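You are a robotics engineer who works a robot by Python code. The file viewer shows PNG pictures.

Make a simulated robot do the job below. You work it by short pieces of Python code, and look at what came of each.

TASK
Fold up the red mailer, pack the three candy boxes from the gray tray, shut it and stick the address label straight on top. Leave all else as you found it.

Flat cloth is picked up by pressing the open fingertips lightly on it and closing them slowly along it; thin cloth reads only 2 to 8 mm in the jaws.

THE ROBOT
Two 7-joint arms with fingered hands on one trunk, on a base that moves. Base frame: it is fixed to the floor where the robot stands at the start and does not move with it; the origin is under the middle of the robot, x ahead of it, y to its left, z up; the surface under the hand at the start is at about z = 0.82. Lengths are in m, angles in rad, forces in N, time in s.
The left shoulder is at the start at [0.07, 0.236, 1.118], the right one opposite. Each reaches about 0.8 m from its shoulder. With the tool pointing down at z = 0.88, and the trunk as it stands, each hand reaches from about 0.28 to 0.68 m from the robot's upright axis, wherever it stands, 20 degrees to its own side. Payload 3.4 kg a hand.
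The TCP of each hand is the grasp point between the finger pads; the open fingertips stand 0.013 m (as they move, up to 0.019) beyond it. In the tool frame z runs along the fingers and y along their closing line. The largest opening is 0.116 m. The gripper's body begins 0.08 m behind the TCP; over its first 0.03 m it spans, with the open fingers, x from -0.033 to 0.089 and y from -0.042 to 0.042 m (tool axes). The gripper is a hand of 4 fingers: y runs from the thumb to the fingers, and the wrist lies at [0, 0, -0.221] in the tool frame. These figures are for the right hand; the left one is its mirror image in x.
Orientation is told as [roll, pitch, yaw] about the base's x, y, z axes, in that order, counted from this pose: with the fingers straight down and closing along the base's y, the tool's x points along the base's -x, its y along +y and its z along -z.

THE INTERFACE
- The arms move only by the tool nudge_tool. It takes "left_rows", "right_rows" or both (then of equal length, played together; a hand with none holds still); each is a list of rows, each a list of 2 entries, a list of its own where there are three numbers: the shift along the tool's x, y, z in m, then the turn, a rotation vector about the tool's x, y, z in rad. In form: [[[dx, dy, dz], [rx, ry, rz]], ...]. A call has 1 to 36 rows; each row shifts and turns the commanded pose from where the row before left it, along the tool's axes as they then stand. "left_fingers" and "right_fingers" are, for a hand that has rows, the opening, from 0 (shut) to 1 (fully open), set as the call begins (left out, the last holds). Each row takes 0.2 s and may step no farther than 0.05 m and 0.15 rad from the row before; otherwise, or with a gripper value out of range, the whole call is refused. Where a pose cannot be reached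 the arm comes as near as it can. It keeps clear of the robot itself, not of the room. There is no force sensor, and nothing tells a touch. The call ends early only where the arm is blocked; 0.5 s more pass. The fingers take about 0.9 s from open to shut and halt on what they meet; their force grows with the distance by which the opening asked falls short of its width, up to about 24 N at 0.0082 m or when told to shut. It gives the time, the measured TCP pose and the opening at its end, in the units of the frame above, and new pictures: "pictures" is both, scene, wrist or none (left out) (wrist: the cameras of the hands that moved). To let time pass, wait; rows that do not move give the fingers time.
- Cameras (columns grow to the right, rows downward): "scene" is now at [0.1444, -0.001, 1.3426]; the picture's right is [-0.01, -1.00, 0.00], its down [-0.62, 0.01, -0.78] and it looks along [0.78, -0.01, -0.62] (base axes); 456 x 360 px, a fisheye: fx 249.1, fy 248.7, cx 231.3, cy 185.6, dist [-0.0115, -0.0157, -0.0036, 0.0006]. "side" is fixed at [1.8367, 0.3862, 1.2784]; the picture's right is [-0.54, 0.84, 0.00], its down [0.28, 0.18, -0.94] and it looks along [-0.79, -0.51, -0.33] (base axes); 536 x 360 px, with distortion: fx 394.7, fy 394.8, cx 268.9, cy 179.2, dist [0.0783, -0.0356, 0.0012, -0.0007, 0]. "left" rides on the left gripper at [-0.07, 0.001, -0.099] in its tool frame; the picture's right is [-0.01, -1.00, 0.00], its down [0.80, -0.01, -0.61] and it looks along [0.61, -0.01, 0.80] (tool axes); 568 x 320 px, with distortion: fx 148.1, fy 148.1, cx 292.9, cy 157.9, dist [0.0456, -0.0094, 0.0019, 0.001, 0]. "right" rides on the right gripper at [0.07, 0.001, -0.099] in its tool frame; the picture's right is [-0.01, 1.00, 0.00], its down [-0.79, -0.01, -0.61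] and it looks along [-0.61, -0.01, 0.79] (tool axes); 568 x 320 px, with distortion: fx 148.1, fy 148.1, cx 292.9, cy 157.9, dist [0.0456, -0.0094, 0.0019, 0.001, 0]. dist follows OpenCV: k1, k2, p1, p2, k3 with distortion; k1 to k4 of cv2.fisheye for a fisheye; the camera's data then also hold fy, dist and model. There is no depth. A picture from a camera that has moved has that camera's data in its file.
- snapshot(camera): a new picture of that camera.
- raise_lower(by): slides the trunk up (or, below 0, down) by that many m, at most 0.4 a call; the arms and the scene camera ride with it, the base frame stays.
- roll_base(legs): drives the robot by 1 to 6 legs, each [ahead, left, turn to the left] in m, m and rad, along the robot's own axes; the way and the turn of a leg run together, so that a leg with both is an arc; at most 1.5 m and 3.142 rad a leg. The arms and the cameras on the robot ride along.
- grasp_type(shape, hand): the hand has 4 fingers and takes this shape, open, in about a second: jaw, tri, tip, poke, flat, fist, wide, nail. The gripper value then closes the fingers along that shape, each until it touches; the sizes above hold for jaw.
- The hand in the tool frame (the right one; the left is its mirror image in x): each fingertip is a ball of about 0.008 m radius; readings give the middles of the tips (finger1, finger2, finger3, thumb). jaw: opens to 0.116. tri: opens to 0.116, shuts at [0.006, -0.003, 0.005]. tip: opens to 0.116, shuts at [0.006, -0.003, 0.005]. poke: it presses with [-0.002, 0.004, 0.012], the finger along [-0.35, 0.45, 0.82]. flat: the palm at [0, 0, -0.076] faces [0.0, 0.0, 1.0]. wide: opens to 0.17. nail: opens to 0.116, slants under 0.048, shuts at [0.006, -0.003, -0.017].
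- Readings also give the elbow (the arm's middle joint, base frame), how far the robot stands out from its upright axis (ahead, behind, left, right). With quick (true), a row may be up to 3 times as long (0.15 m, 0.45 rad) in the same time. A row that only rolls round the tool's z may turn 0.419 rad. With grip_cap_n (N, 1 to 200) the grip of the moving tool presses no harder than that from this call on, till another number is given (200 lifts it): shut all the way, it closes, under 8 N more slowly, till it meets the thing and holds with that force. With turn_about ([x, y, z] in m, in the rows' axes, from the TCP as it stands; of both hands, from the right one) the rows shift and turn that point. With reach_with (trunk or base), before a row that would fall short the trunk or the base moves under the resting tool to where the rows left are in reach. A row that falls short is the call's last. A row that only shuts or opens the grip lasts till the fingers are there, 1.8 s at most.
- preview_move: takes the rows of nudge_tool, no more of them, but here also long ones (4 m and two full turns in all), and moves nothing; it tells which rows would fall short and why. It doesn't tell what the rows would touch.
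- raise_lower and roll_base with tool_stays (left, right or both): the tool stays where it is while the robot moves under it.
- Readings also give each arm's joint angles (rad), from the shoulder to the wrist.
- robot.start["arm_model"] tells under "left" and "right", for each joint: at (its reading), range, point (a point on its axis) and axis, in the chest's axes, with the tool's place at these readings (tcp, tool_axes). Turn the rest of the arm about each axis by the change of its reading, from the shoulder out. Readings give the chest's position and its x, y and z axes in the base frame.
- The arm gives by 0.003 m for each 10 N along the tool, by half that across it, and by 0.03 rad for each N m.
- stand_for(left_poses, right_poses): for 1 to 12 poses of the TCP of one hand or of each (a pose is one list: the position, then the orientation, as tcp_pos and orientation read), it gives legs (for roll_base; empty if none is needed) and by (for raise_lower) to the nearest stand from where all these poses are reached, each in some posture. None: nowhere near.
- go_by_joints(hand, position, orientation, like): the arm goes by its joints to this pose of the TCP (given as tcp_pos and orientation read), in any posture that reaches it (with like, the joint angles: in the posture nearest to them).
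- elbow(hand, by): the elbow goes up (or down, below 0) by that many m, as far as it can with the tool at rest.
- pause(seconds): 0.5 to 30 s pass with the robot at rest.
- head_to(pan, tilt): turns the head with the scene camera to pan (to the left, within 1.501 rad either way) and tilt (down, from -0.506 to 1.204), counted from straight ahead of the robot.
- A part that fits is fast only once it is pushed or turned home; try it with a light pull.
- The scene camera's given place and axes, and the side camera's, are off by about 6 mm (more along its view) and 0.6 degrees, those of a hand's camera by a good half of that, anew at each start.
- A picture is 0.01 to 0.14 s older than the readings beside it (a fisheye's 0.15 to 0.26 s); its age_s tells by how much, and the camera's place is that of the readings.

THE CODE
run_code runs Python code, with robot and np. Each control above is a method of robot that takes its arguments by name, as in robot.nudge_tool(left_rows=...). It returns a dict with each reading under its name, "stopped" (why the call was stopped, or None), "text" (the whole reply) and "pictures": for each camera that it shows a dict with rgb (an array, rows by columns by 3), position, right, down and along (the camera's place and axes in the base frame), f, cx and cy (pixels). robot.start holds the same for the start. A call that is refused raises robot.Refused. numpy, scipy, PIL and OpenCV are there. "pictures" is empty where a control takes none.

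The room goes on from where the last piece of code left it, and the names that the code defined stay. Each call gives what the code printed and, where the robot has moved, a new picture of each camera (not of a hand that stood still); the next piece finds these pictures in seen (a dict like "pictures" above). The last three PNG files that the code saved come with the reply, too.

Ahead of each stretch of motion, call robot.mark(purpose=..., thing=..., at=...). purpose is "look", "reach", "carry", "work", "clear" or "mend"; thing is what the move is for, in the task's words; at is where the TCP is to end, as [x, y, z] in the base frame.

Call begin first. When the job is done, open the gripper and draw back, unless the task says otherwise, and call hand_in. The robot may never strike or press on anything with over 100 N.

Request:
begin()

```text
The code runs in /workdir/runs/start0.
time_s: 0.0
left_tcp_pos: [0.5063, 0.2596, 1.0404]
left_orientation: [0.001, 0.001, 0.0]
left_gripper_width: 0.1159
left_shape: jaw
left_fingertips: [[-0.0188, 0.0663, 0.0045], [0.0194, 0.0661, 0.005], [0.019, -0.0656, 0.0054], [-0.0192, -0.066, 0.0049]]
left_joint angles: [1.578, 0.819, -1.14, 1.531, -1.585, 2.005, -0.86]
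left_elbow: [0.2759, 0.4154, 1.1312]
right_tcp_pos: [0.3688, -0.1829, 0.9723]
right_orientation: [0.0, 0.001, 0.0]
right_gripper_width: 0.1158
right_shape: jaw
right_fingertips: [[0.0185, 0.066, 0.0057], [-0.0192, 0.0663, 0.0052], [-0.019, -0.066, 0.0043], [0.0189, -0.0657, 0.0049]]
right_joint angles: [1.176, 0.895, -0.894, 2.224, -1.552, 2.004, 2.82]
right_elbow: [0.2514, -0.435, 1.064]
trunk travel left (down, up): [-0.625, 0.315]
robot x, y, heading: [0.0025, -0.002, 0.004]
stands out: [0.602, 0.263, 0.492, 0.508]
chest position: [0.0041, -0.0001, 1.122]
chest axes: [[1.0, 0.0, -0.0028], [0.0, 1.0, -0.0001], [0.0028, 0.0001, 1.0]]
head pan, tilt: [-0.012, 0.668]
at 0 s; pictures: scene, right, left, side
```

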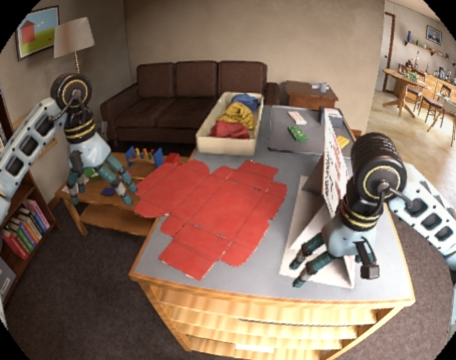

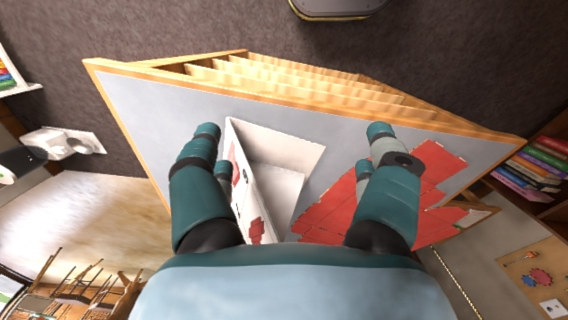

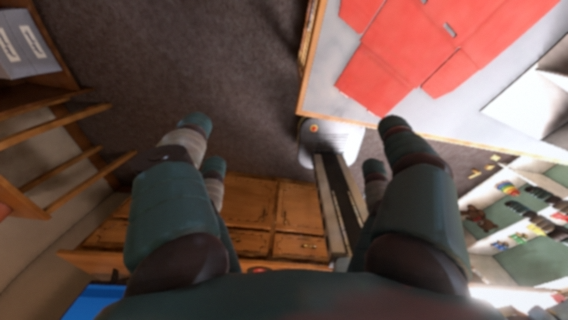

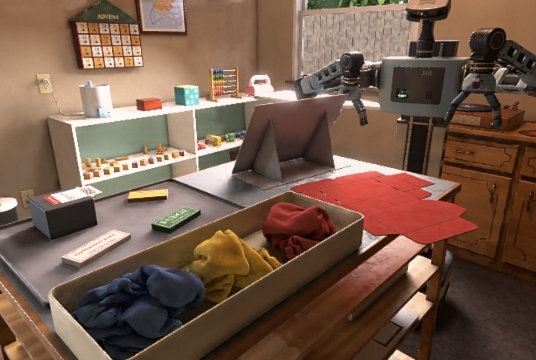

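```python
import cv2, json
from PIL import Image
print(robot.start.keys())
for k,v in robot.start['pictures'].items():
    print(k,{a:(b if a!='rgb' else b.shape) for a,b in v.items()})
def up(img,name,s=3,box=None):
    if box: img=img[box[1]:box[3],box[0]:box[2]]
    Image.fromarray(cv2.resize(img,None,fx=s,fy=s,interpolation=cv2.INTER_CUBIC)).save(name)
P=robot.start['pictures']
up(P['scene']['rgb'],'a.png',3)
up(P['side']['rgb'],'b.png',3)
up(P['scene']['rgb'],'c.png',7,(120,140,310,290))
print(robot.start['arm_model'])
print(robot.start['text'])
```

```text
dict_keys(['stopped', 'text', 'time_s', 'left_tcp_pos', 'left_orientation', 'left_gripper_width', 'left_shape', 'left_fingertips', 'left_joint angles', 'left_elbow', 'right_tcp_pos', 'right_orientation', 'right_gripper_width', 'right_shape', 'right_fingertips', 'right_joint angles', 'right_elbow', 'trunk travel left (down, up)', 'robot x, y, heading', 'stands out', 'chest position', 'chest axes', 'head pan, tilt', 'pictures', 'arm_model'])
scene {'position': array([ 1.4440e-01, -1.0000e-03,  1.3426e+00]), 'right': array([-1.200e-02, -9.999e-01,  1.000e-04]), 'down': array([-0.6225,  0.0073, -0.7826]), 'along': array([ 0.7825, -0.0095, -0.6226]), 'f': 249.1, 'cx': 231.3, 'cy': 185.6, 'fy': 248.7, 'dist': array([-0.0115, -0.0157, -0.0036,  0.0006]), 'model': 'fisheye', 'age_s': 0.178, 'rgb': (360, 456, 3)}
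right {'position': array([ 0.2977, -0.1832,  1.0711]), 'right': array([0.0102, 1.    , 0.    ]), 'down': array([ 0.7958, -0.0081,  0.6055]), 'along': array([ 0.6055, -0.0061, -0.7958]), 'f': 148.1, 'cx': 292.9, 'cy': 157.9, 'fy': 148.1, 'dist': array([ 0.0456, -0.0094,  0.0019,  0.001 ,  0.    ]), 'model': 'radial', 'age_s': 0.028, 'rgb': (320, 568, 3)}
left {'position': array([0.5771, 0.2628, 1.1391]), 'right': array([ 0.0093, -1.    ,  0.0012]), 'down': array([-0.7943, -0.0067,  0.6075]), 'along': array([-0.6075, -0.0066, -0.7944]), 'f': 148.1, 'cx': 292.9, 'cy': 157.9, 'fy': 148.1, 'dist': array([ 0.0456, -0.0094,  0.0019,  0.001 ,  0.    ]), 'model': 'radial', 'age_s': 0.027, 'rgb': (320, 568, 3)}
side {'position': array([1.8367, 0.3862, 1.2784]), 'right': array([-0.5432,  0.8396,  0.    ]), 'down': array([ 0.2753,  0.1781, -0.9447]), 'along': array([-0.7932, -0.5132, -0.3279]), 'f': 394.7, 'cx': 268.9, 'cy': 179.2, 'fy': 394.8, 'dist': array([ 0.0783, -0.0356,  0.0012, -0.0007,  0.    ]), 'model': 'radial', 'age_s': 0.109, 'rgb': (360, 536, 3)}
{'left': {'at': [1.57725, 0.81786, -1.13918, 1.53135, -1.58528, 2.00556, -0.85975], 'range': [[-1.15192, 2.96706], [-0.40143, 2.56563], [-2.56563, 2.56563], [0.03491, 2.51327], [-2.86234, 2.86234], [-2.00713, 2.00713], [-3.00197, 3.00197]], 'point': [[0.0669, 0.1691, -0.0037], [0.0669, 0.236, -0.0037], [0.123, 0.2958, -0.0032], [0.2728, 0.4177, 0.0102], [0.3582, 0.3818, 0.0511], [0.4996, 0.2597, 0.1387], [0.4999, 0.2597, 0.0837]], 'axis': [[0.0, -1.0, -0.0001], [-0.0092, -0.0001, 1.0], [-0.6838, -0.7296, -0.0064], [0.3136, -0.286, -0.9055], [-0.6853, 0.5919, -0.4243], [0.6527, 0.7577, 0.0028], [-0.0044, 0.0001, 1.0]], 'slides': [False, False, False, False, False, False, False], 'tcp': [0.5006, 0.2597, -0.0827], 'tool_axes': [[-1.0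, 0.0, -0.0044], [0.0, 1.0, -0.0001], [0.0044, -0.0001, -1.0]]}, 'right': {'at': [1.1767, 0.89483, -0.89308, 2.22372, -1.5516, 2.00416, 2.81993], 'range': [[-1.15192, 2.96706], [-0.40143, 2.56563], [-2.56563, 2.56563], [0.03491, 2.51327], [-2.86234, 2.86234], [-2.00713, 2.00713], [-3.00197, 3.00197]], 'point': [[0.0669, -0.1693, -0.0037], [0.0669, -0.2362, -0.0037], [0.1144, -0.3002, -0.0233], [0.2481, -0.4356, -0.0591], [0.3028, -0.3612, -0.0175], [0.3616, -0.1835, 0.0694], [0.3618, -0.1835, 0.0144]], 'axis': [[0.0, -1.0, -0.0001], [-0.3814, 0.0001, -0.9244], [0.5784, -0.78, -0.2387], [-0.155, -0.3924, 0.9066], [0.2847, 0.8611, 0.4213], [-0.9488, 0.3158, -0.0043], [0.0045, 0.0001, -1.0]], 'slides': [False, False, False, False, False, False, False], 'tcp': [0.3626, -0.1835, -0.152], 'tool_axes': [[-1.0, -0.0004, -0.0045], [-0.0004, 1.0, 0.0001], [0.0045, 0.0001, -1.0]]}}
time_s: 0.0
left_tcp_pos: [0.5063, 0.2596, 1.0404]
left_orientation: [0.001, 0.001, 0.0]
left_gripper_width: 0.1159
left_shape: jaw
left_fingertips: [[-0.0188, 0.0663, 0.0045], [0.0194, 0.0661, 0.005], [0.019, -0.0656, 0.0054], [-0.0192, -0.066, 0.0049]]
left_joint angles: [1.578, 0.819, -1.14, 1.531, -1.585, 2.005, -0.86]
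left_elbow: [0.2759, 0.4154, 1.1312]
right_tcp_pos: [0.3688, -0.1829, 0.9723]
right_orientation: [0.0, 0.001, 0.0]
right_gripper_width: 0.1158
right_shape: jaw
right_fingertips: [[0.0185, 0.066, 0.0057], [-0.0192, 0.0663, 0.0052], [-0.019, -0.066, 0.0043], [0.0189, -0.0657, 0.0049]]
right_joint angles: [1.176, 0.895, -0.894, 2.224, -1.552, 2.004, 2.82]
right_elbow: [0.2514, -0.435, 1.064]
trunk travel left (down, up): [-0.625, 0.315]
robot x, y, heading: [0.0025, -0.002, 0.004]
stands out: [0.602, 0.263, 0.492, 0.508]
chest position: [0.0041, -0.0001, 1.122]
chest axes: [[1.0, 0.0, -0.0028], [0.0, 1.0, -0.0001], [0.0028, 0.0001, 1.0]]
head pan, tilt: [-0.012, 0.668]
at 0 s; pictures: a.png, b.png, c.png
```

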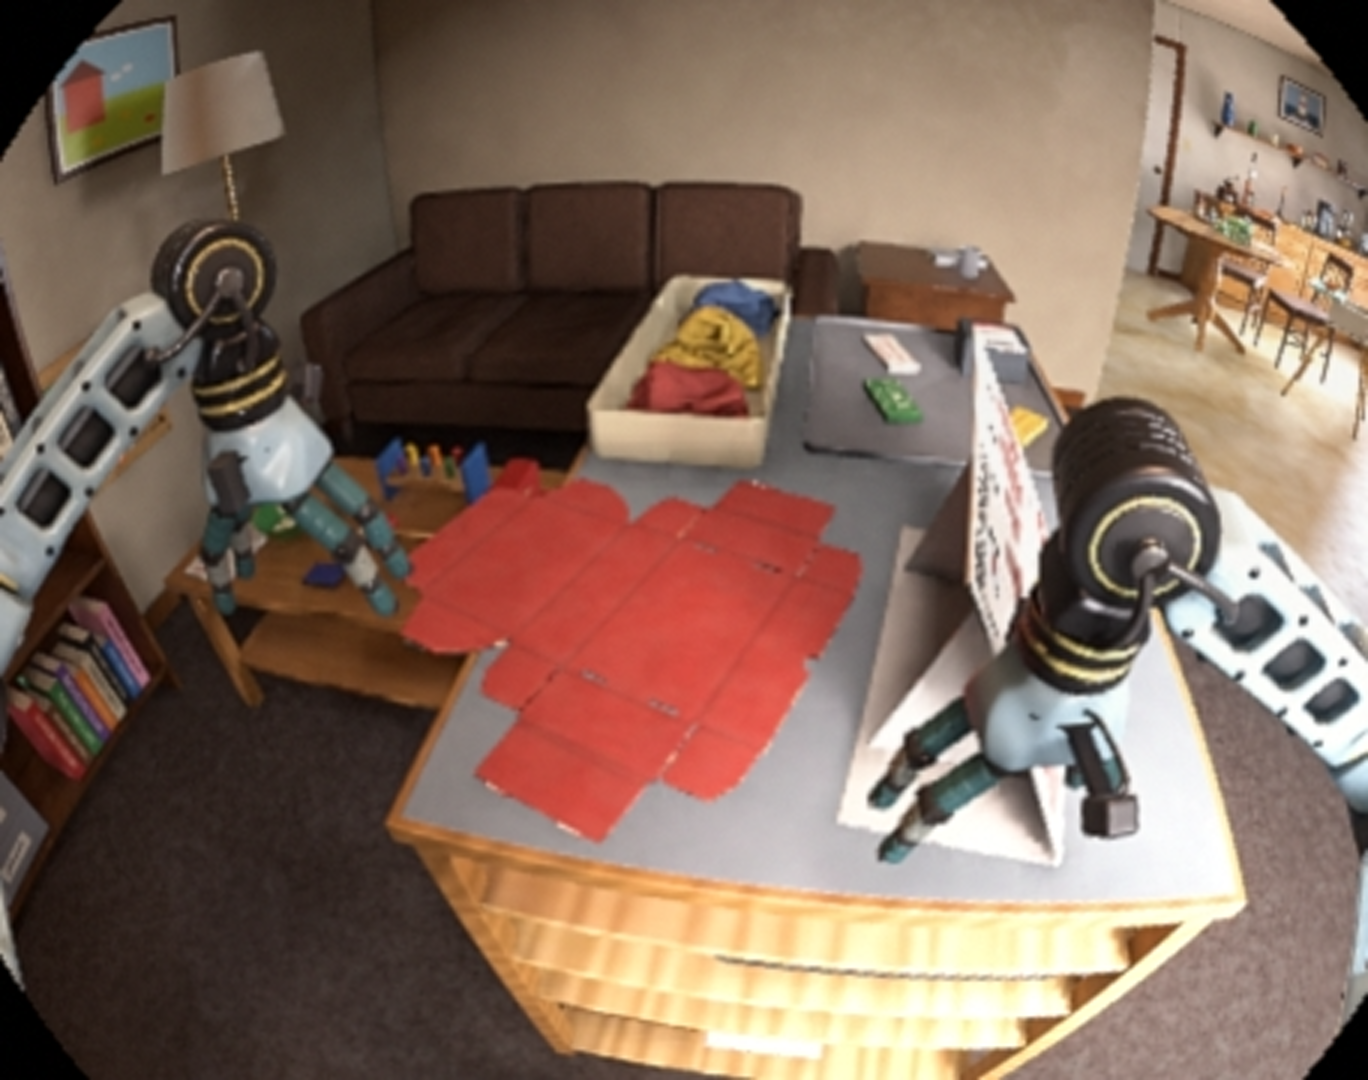

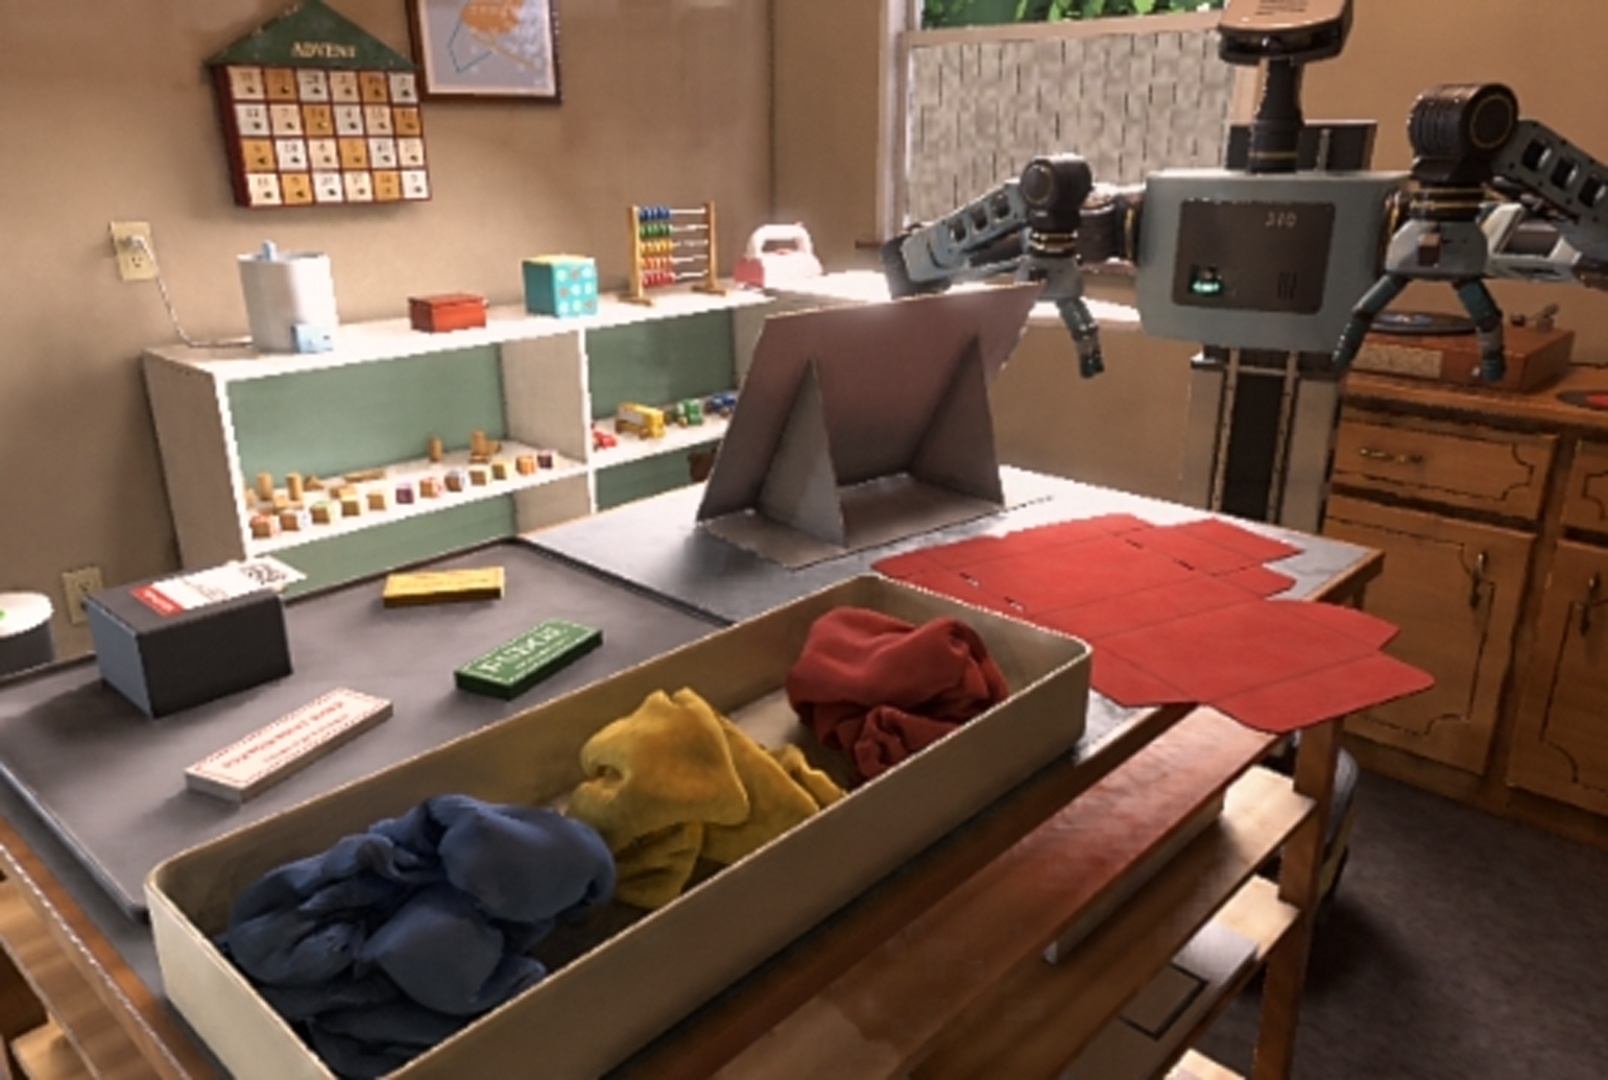

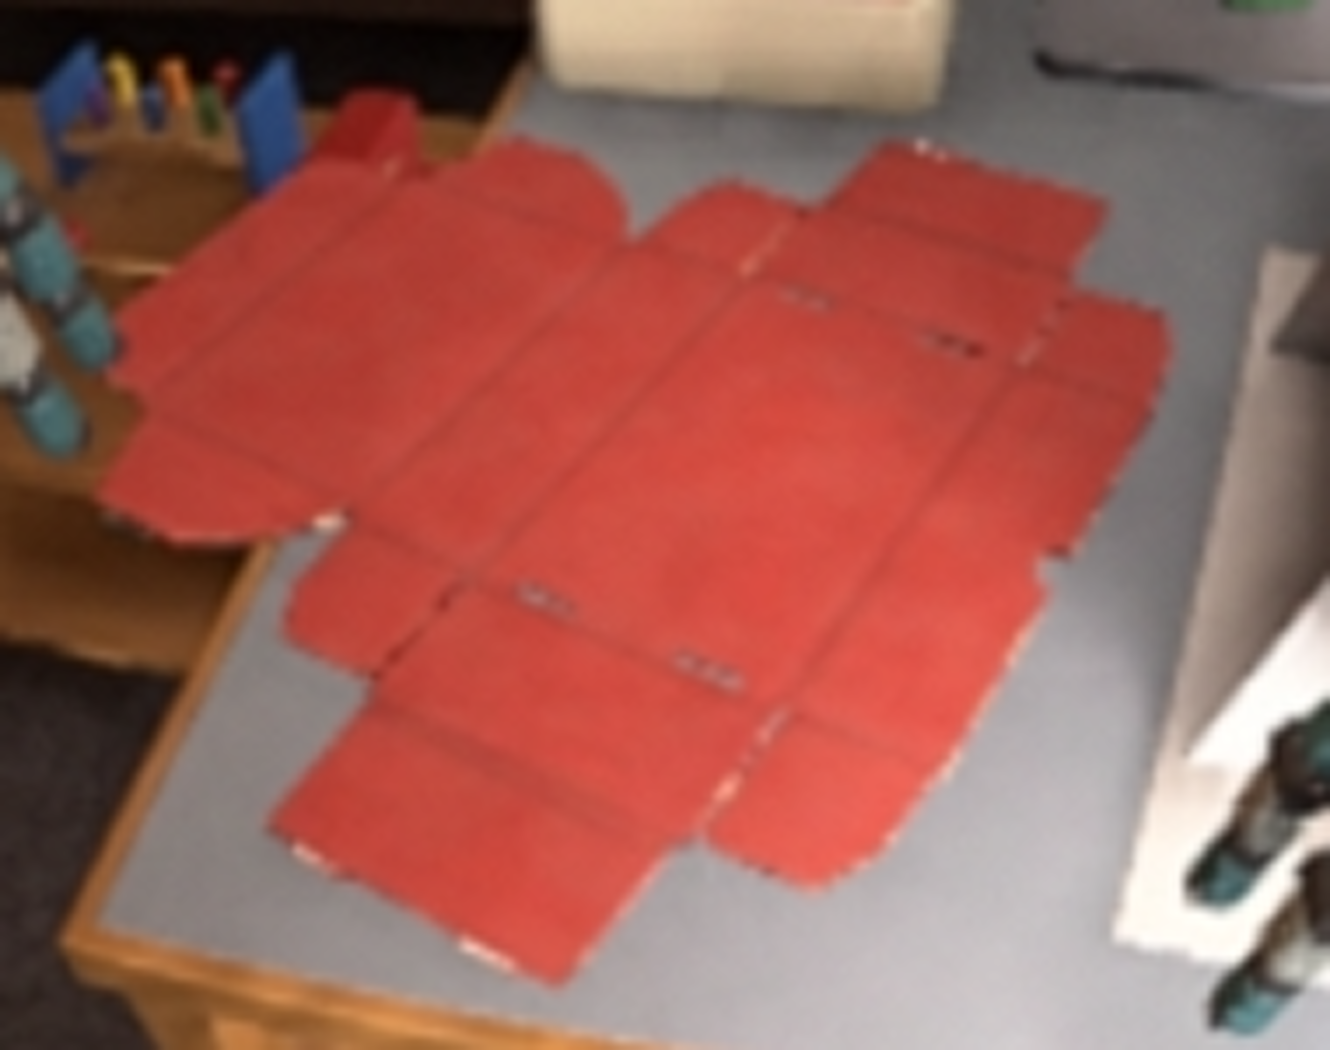

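```python
def proj(cam,pts):
    pts=np.asarray(pts,float); sh=pts.shape[:-1]; p=pts.reshape(-1,3)-cam['position']
    R=camR(cam); q=p@R
    d=cam['dist']; fx=cam['f']; fy=cam.get('fy',fx)
    if cam['model']=='fisheye':
        r=np.hypot(q[:,0],q[:,1])+1e-12; th=np.arctan2(r,q[:,2])
        td=th*(1+d[0]*th**2+d[1]*th**4+d[2]*th**6+d[3]*th**8)
        u=fx*td*q[:,0]/r+cam['cx']; v=fy*td*q[:,1]/r+cam['cy']
        bad=th>1.5
    else:
        z=np.where(q[:,2]>1e-3,q[:,2],1e-3); x=q[:,0]/z; y=q[:,1]/z; r2=x*x+y*y
        k=1+d[0]*r2+d[1]*r2**2+d[4]*r2**3
        u=fx*(x*k+2*d[2]*x*y+d[3]*(r2+2*x*x))+cam['cx']; v=fy*(y*k+d[2]*(r2+2*y*y)+2*d[3]*x*y)+cam['cy']
        bad=(q[:,2]<=1e-3)|(r2>5.5)
    u=np.where(bad,-1e4,u); v=np.where(bad,-1e4,v)
    return np.stack([u,v],-1).reshape(sh+(2,))
def camR(cam):
    R=np.stack([cam['right'],cam['down'],cam['along']],1); U,_,Vt=np.linalg.svd(R); return U@Vt
def ray(cam,uv):
    uv=np.asarray(uv,float).reshape(-1,1,2)
    K=np.array([[cam['f'],0,cam['cx']],[0,cam.get('fy',cam['f']),cam['cy']],[0,0,1]])
    if cam['model']=='fisheye':
        n=cv2.fisheye.undistortPoints(uv,K,np.array(cam['dist'],float)).reshape(-1,2)
    else:
        n=cv2.undistortPointsIter(uv,K,np.array(cam['dist'],float),None,None,(3,100,1e-9)).reshape(-1,2)
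    d=np.c_[n,np.ones(len(n))]@camR(cam).T
    return d/np.linalg.norm(d,axis=1,keepdims=True)
def onz(cam,uv,z):
    d=ray(cam,uv); t=(z-cam['position'][2])/d[:,2]; return cam['position']+d*t[:,None]
def tri(obs):
    A=np.zeros((3,3)); b=np.zeros(3)
    for cam,uv in obs:
        d=ray(cam,uv)[0]; M=np.eye(3)-np.outer(d,d); A+=M; b+=M@cam['position']
    p=np.linalg.solve(A,b)
    return p,[np.round(proj(c,p)-np.array(uv),1) for c,uv in obs]
def ortho(cam,z,xr,yr,res=0.001,name=None,grid=0.05):
    # up = +x, right = -y
    xs=np.arange(xr[1],xr[0],-res); ys=np.arange(yr[1],yr[0],-res)
    X,Y=np.meshgrid(xs,ys,indexing='ij'); uv=proj(cam,np.stack([X,Y,np.full_like(X,z)],-1)).astype(np.float32)
    im=cv2.remap(cam['rgb'],uv[...,0],uv[...,1],cv2.INTER_CUBIC)
    if grid:
        im=im.copy()
        for x in np.arange(np.ceil(xr[0]/grid)*grid,xr[1],grid):
            r=int(round((xr[1]-x)/res)); cv2.putText(im,'%.2f'%x,(0,r),0,0.4,(255,255,0),1)
            for y in np.arange(np.ceil(yr[0]/grid)*grid,yr[1],grid):
                c=int(round((yr[1]-y)/res)); cv2.drawMarker(im,(c,r),(0,255,255),0,5,1)
        for y in np.arange(np.ceil(yr[0]/grid)*grid,yr[1],grid):
            c=int(round((yr[1]-y)/res)); cv2.putText(im,'%.2f'%y,(c-15,10),0,0.4,(255,255,0),1)
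    if name: Image.fromarray(im).save(name)
    return im
ortho(P['scene'],0.82,(0.25,1.7),(-0.6,0.5),0.0012,'a.png',0.1)
ortho(P['side'],0.82,(0.25,1.7),(-0.6,0.5),0.0012,'b.png',0.1)
ortho(P['scene'],0.82,(0.3,0.95),(-0.2,0.4),0.0006,'c.png',0.05)
# table corner triangulation
print(tri([(P['scene'],(390/3-.33,825/3-.33)),(P['side'],(1383/3-.33,550/3-.33))]))
print(tri([(P['scene'],(1245/3-.33,905/3-.33)),(P['right'],(83,60))]))
```

```text
(array([0.43866894, 0.24228029, 0.83133975]), [array([0.8, 0.1]), array([ 0.7, -0.1])])
(array([ 0.31939785, -0.51044548,  0.78712174]), [array([-0.2,  0.3]), array([-0.6,  0.5])])
at 0 s; pictures: a.png, b.png, c.png
```

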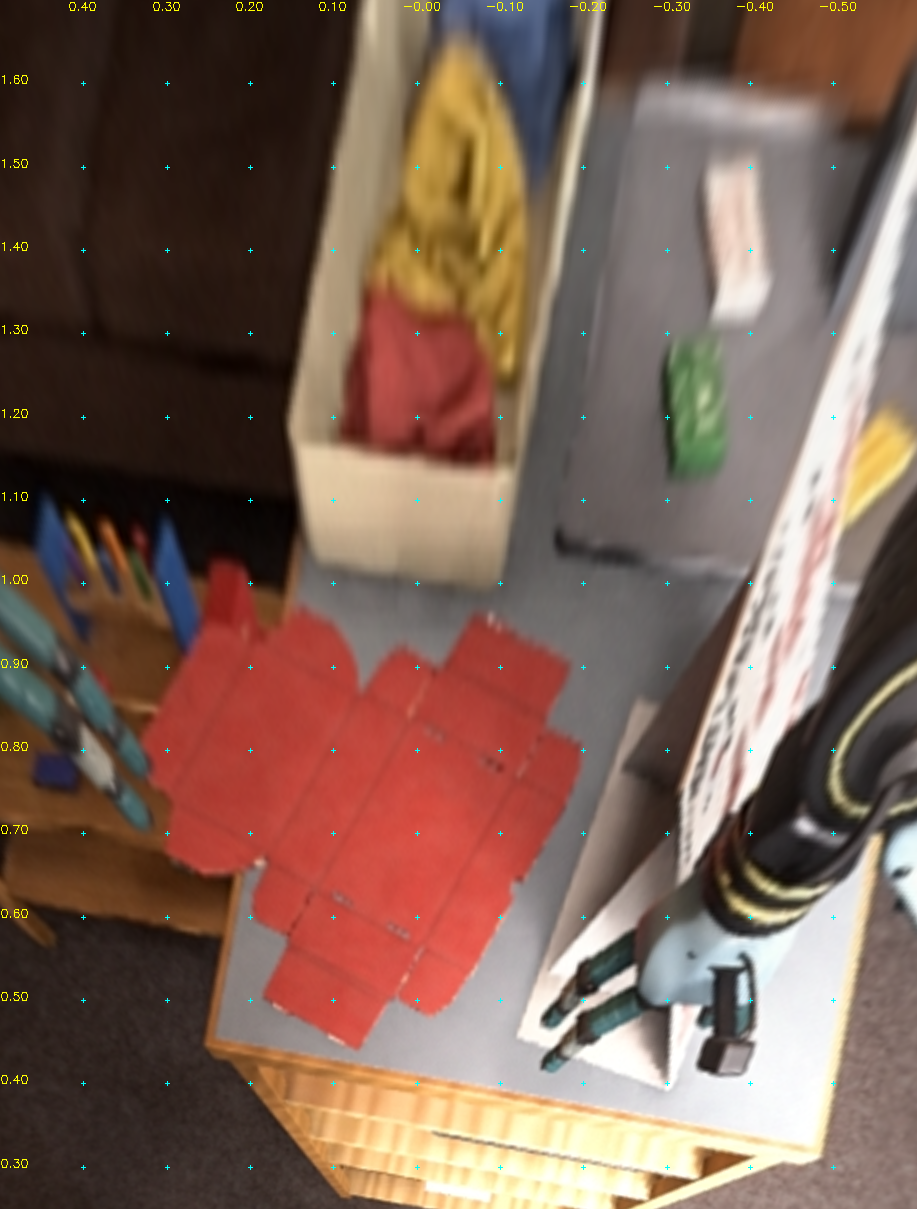

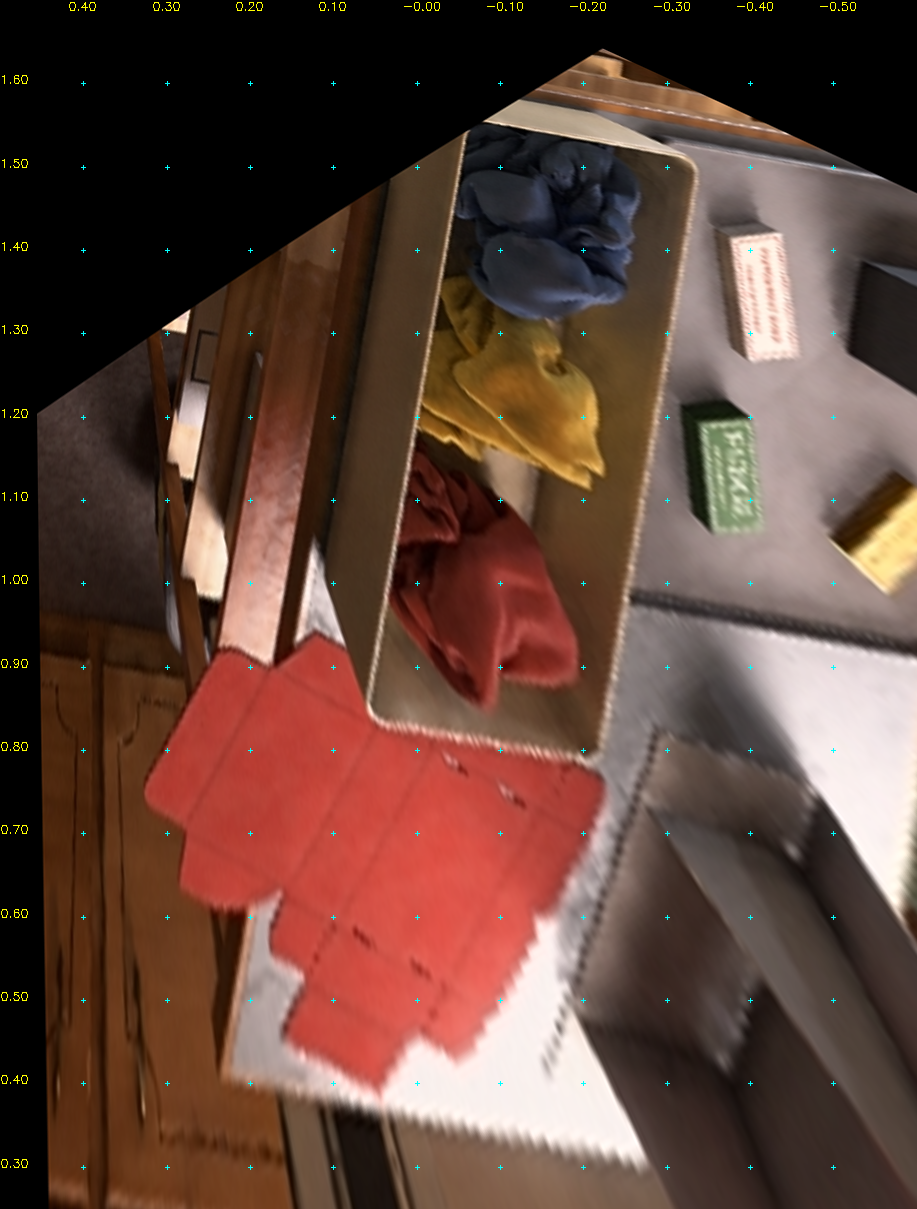

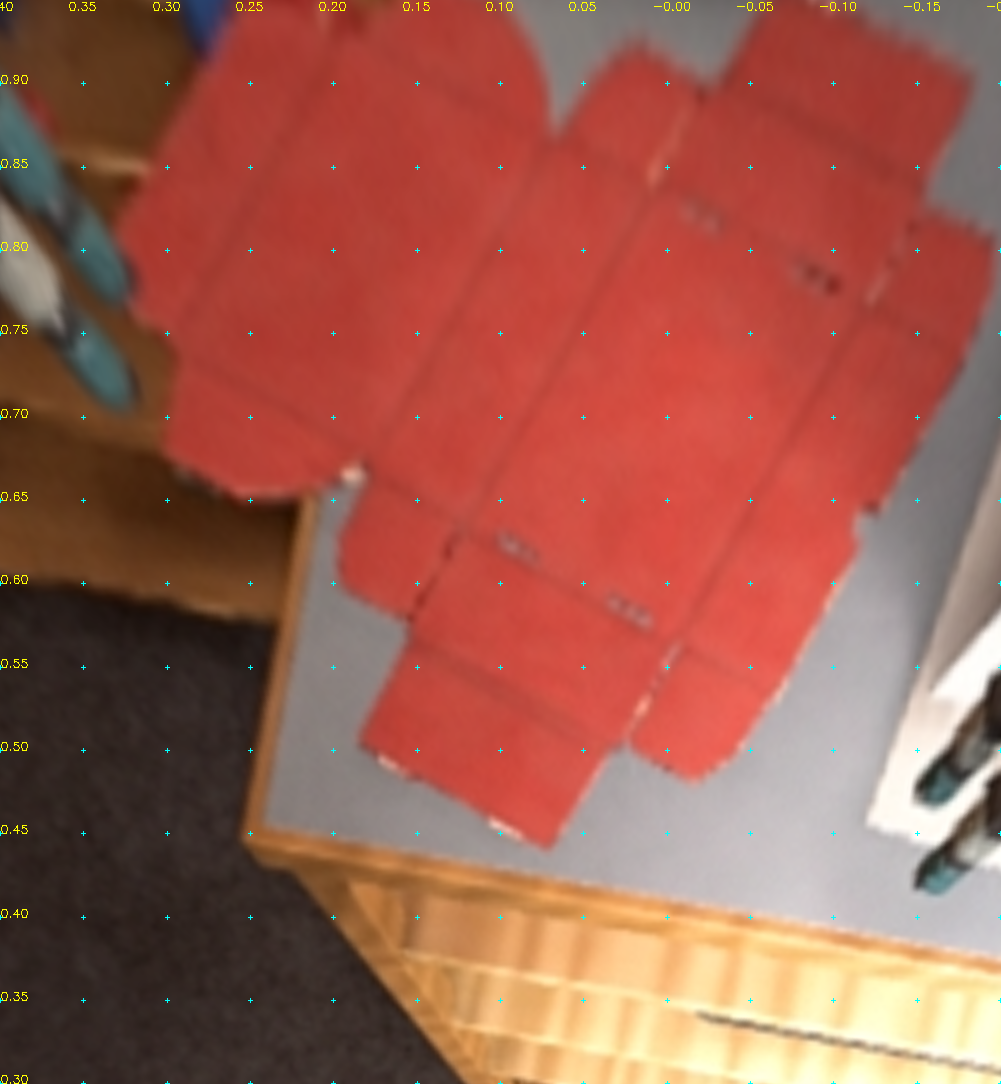

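```python
up(P['left']['rgb'],'b.png',3)
up(P['right']['rgb'],'c.png',3)
for z in (0.1,0.2,0.3): print(onz(P['right'],[(340,20),(292,5),(385,5)],z).round(3))
robot.mark(purpose='look',thing='floor beside the table',at=[0.5063,0.2596,1.0404])
r=robot.head_to(pan=0.9,tilt=0.75)
S1=r['pictures']['scene']
up(S1['rgb'],'a.png',3)
print(r['text'])
```

```text
[[ 0.217  0.04   0.1  ]
 [ 0.165 -0.187  0.1  ]
 [ 0.173  0.232  0.1  ]]
[[ 0.225  0.017  0.2  ]
 [ 0.179 -0.186  0.2  ]
 [ 0.186  0.189  0.2  ]]
[[ 0.234 -0.006  0.3  ]
 [ 0.192 -0.186  0.3  ]
 [ 0.199  0.147  0.3  ]]
time_s: 1.6
left_tcp_pos: [0.5063, 0.2598, 1.0406]
left_orientation: [0.001, 0.001, 0.0]
left_gripper_width: 0.1159
left_shape: jaw
left_fingertips: [[-0.0188, 0.0663, 0.0045], [0.0194, 0.0661, 0.005], [0.019, -0.0656, 0.0054], [-0.0192, -0.066, 0.0049]]
left_joint angles: [1.578, 0.817, -1.14, 1.529, -1.585, 2.007, -0.86]
left_elbow: [0.2759, 0.4154, 1.1312]
right_tcp_pos: [0.3688, -0.1827, 0.9721]
right_orientation: [0.0, 0.001, 0.0]
right_gripper_width: 0.1158
right_shape: jaw
right_fingertips: [[0.0185, 0.066, 0.0057], [-0.0192, 0.0663, 0.0052], [-0.019, -0.066, 0.0043], [0.0189, -0.0657, 0.0049]]
right_joint angles: [1.176, 0.894, -0.894, 2.224, -1.552, 2.004, 2.82]
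right_elbow: [0.25, -0.4368, 1.0633]
trunk travel left (down, up): [-0.625, 0.315]
robot x, y, heading: [0.0025, -0.002, 0.004]
stands out: [0.602, 0.263, 0.492, 0.508]
chest position: [0.0041, 0.0, 1.122]
chest axes: [[1.0, 0.0, -0.0028], [0.0, 1.0, -0.0001], [0.0028, 0.0001, 1.0]]
head pan, tilt: [0.902, 0.75]
at 2 s; pictures: scene, side, b.png, c.png, a.png
```

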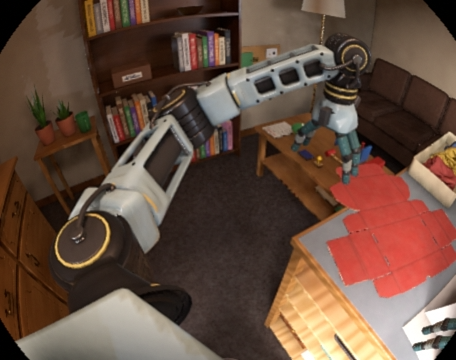

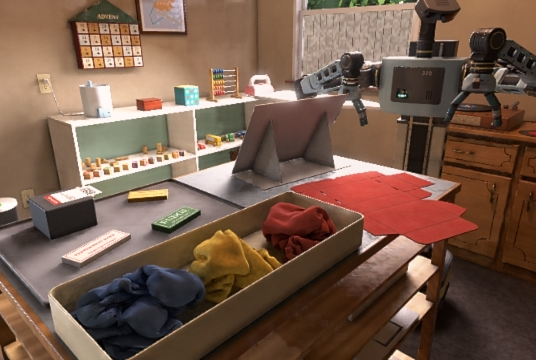

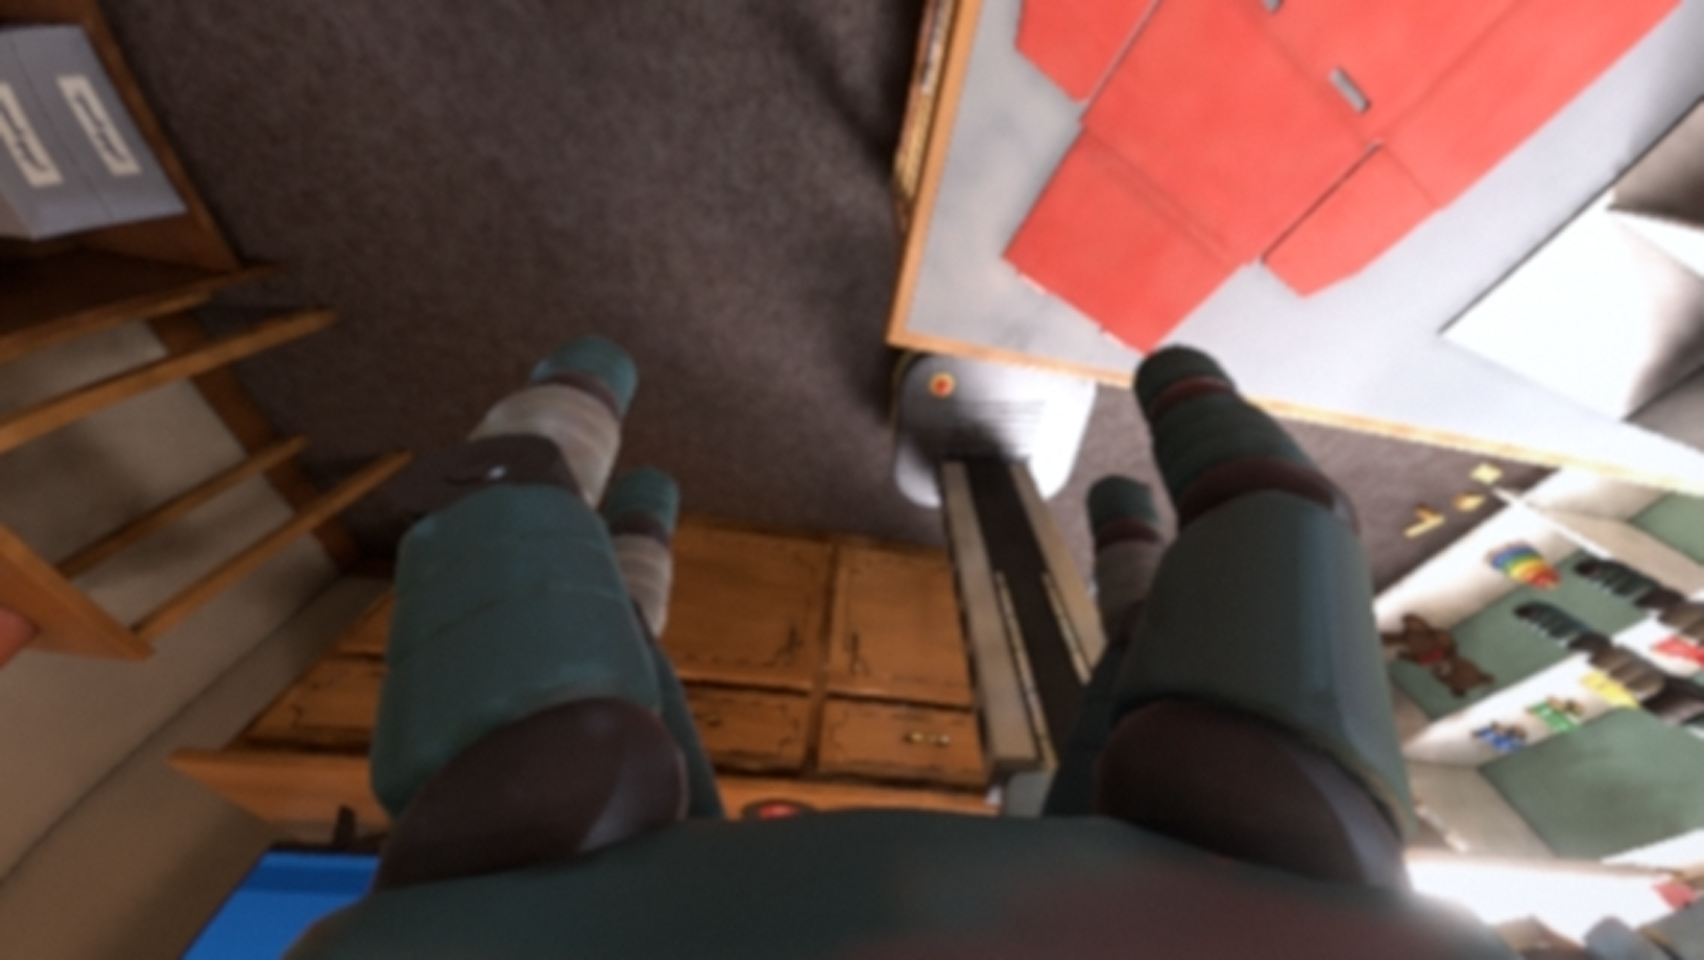

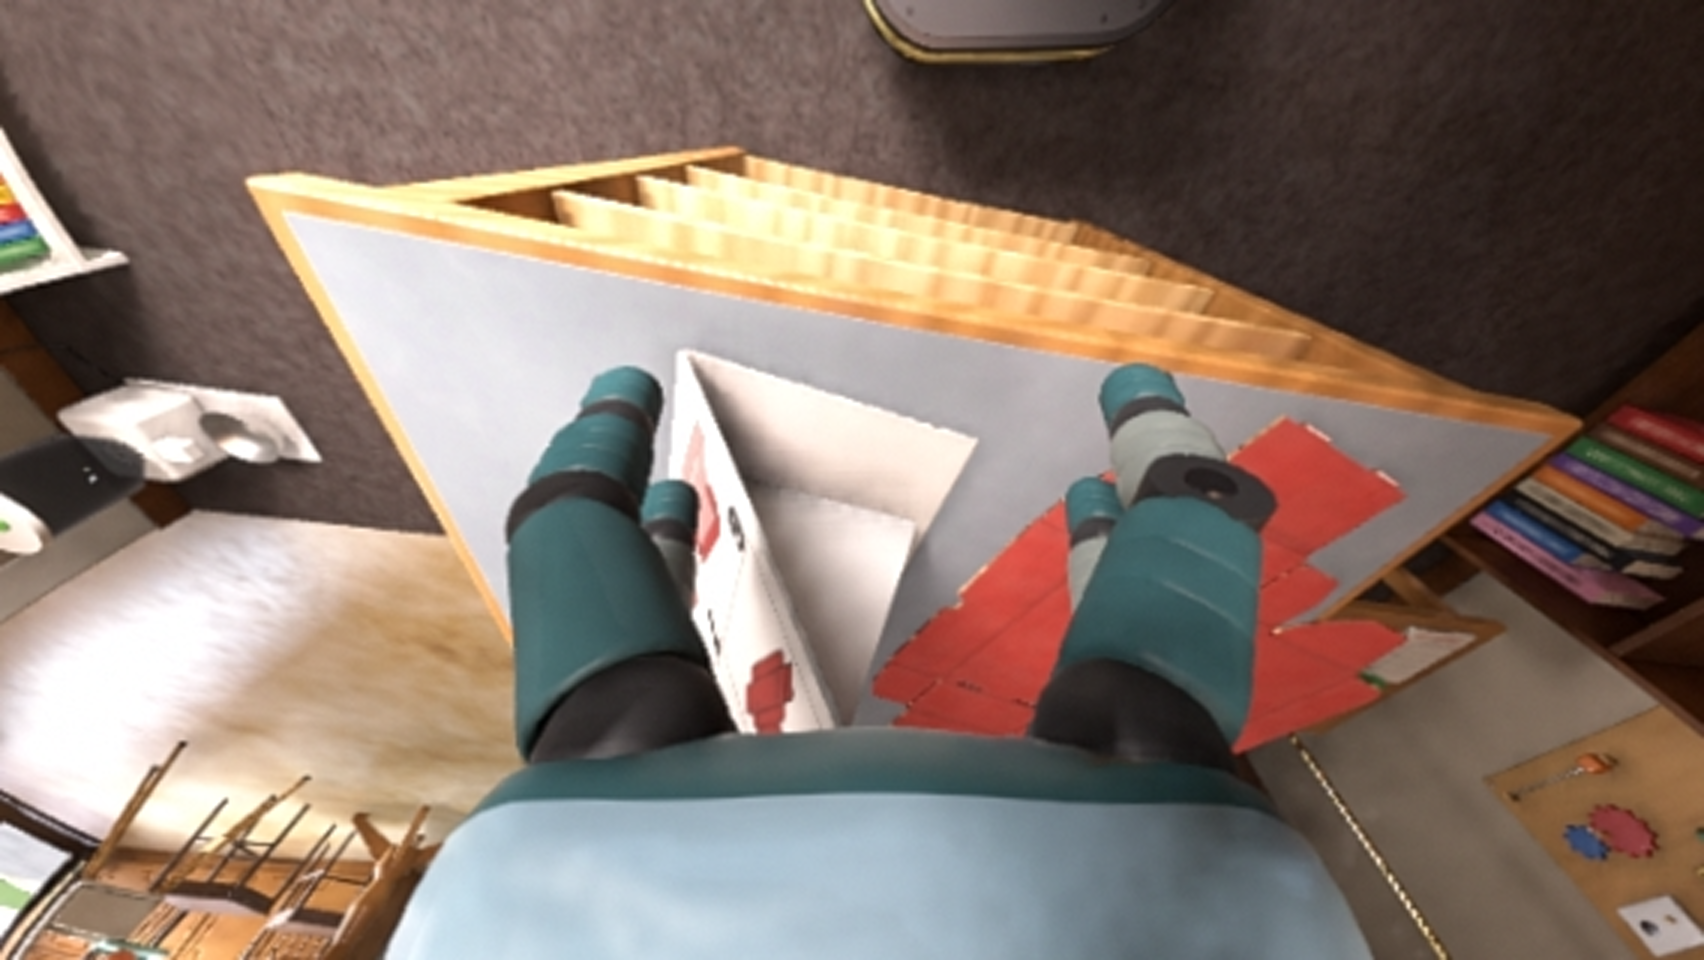

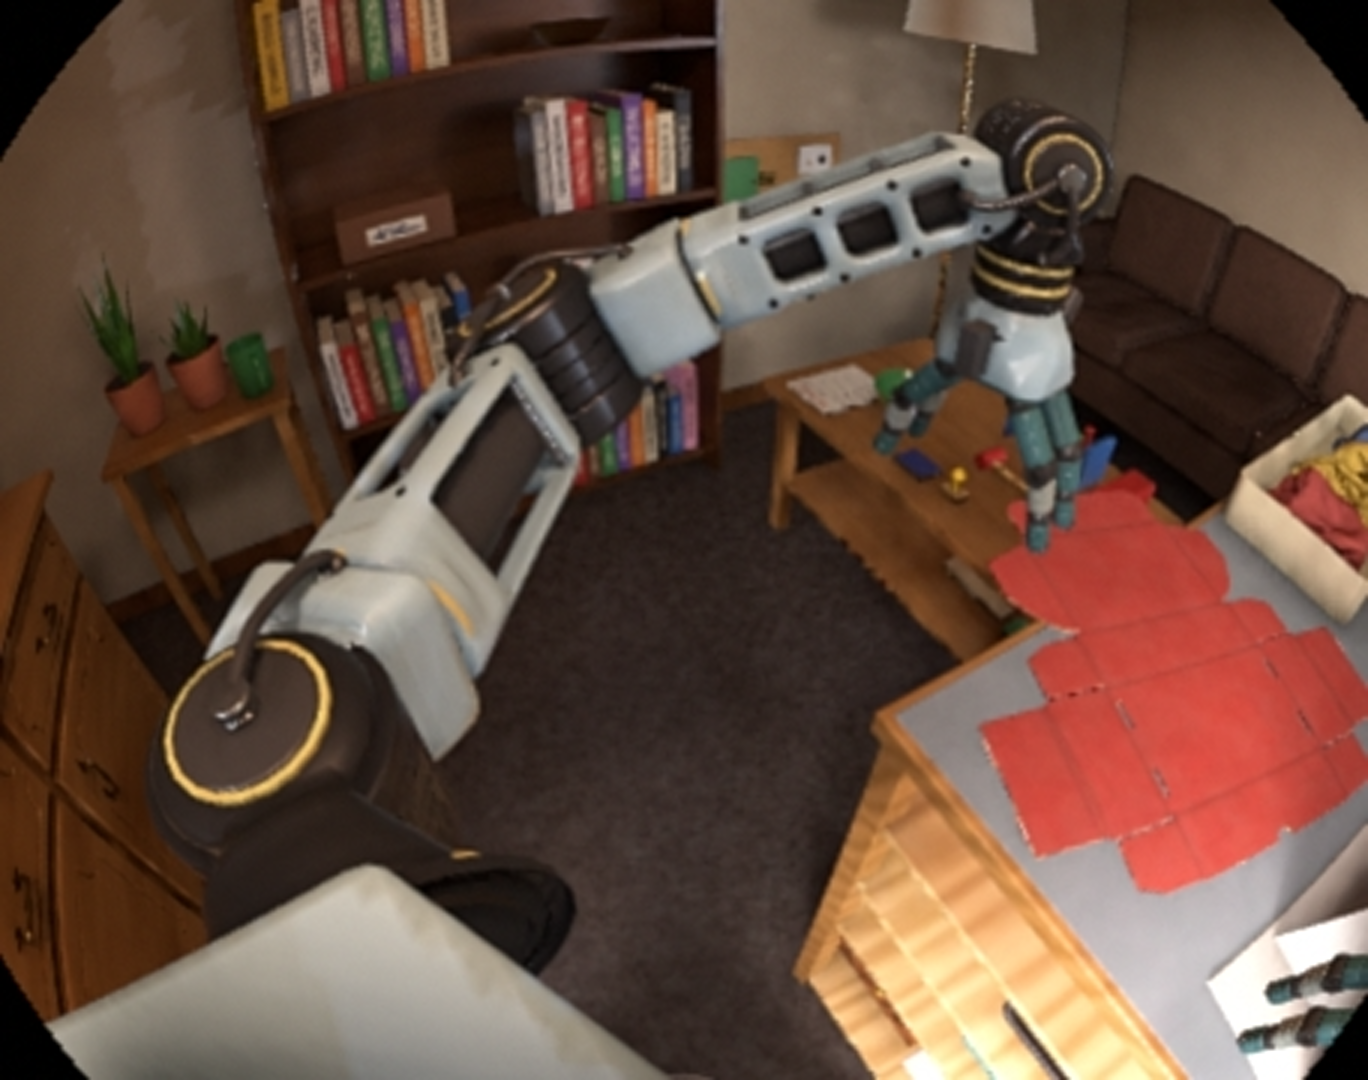

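```python
def p3(x,y,s=3,o=(0,0)): return ((x+0.5)/s-0.5+o[0],(y+0.5)/s-0.5+o[1])
S0=P['scene'];L0=P['left'];R0=P['right'];D0=P['side']
print('tbl corner',tri([(S0,p3(389,826)),(S1,p3(875,716)),(L0,p3(888,343)),(R0,p3(1582,422)),(D0,p3(1385,549))]))
print('near flap L',tri([(S0,p3(476,773)),(S1,p3(979,724)),(L0,p3(1003,257)),(R0,p3(1407,492)),(D0,p3(1305,551))]))
print('near flap R',tri([(S0,p3(600,842)),(S1,p3(1037,857)),(L0,p3(1143,355)),(R0,p3(1286,417)),(D0,p3(1213,517))]))
print('sign base near back',tri([(S0,p3(838,824)),(S1,p3(1208,985)),(L0,p3(1441,331)),(R0,p3(978,438))]))
print('sign base near front',tri([(S0,p3(1060,865)),(L0,p3(1441,331)),(R0,p3(680,350))][::2]))
print('sign top near',tri([(S0,p3(968,585)),(D0,p3(1040,283))]))
print('sign top far',tri([(S0,p3(972,335)),(D0,p3(765,320))]))
print('sign far bottom',onz(D0,[p3(697,520),p3(785,568)],0.83))
up(S0['rgb'],'a.png',8,(290,95,390,300))
im=ortho(S1,0.0,(-0.8,2.6),(-0.6,2.2),0.003,'b.png',0.2)
```

```text
tbl corner (array([0.44760894, 0.24904199, 0.82410589]), [array([ 0.4, -1.9]), array([ 1.6, -0.5]), array([2.7, 4. ]), array([ 4.9, -0.4]), array([1.5, 3.4])])
near flap L (array([0.50544292, 0.17933975, 0.82714007]), [array([ 0.9, -1.6]), array([1.1, 0.5]), array([1.2, 4.9]), array([2.3, 1.8]), array([1.7, 3. ])])
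near flap R (array([0.44156445, 0.06538379, 0.82807883]), [array([ 1.8, -1.8]), array([1. , 0.1]), array([1.5, 3.6]), array([1.7, 0.5]), array([1.9, 2.8])])
sign base near back (array([ 0.45894988, -0.12332741,  0.82063224]), [array([ 1. , -1.9]), array([-0.7, -0.9]), array([-4.5,  2.3]), array([-2. ,  0.3])])
sign base near front (array([ 0.39250518, -0.29976724,  0.82416012]), [array([-0.8, -0.7]), array([-1.3, -1.3])])
sign top near (array([ 0.44792729, -0.16618489,  1.08975457]), [array([ 5.1, -4.5]), array([2.3, 2.2])])
sign top far (array([ 0.84633809, -0.30150862,  1.08645239]), [array([ 1.3, -2.2]), array([1.2, 2.5])])
sign far bottom [[ 0.76708707 -0.46517782  0.83      ]
 [ 0.84639526 -0.28365019  0.83      ]]
at 2 s; pictures: a.png, b.png
```

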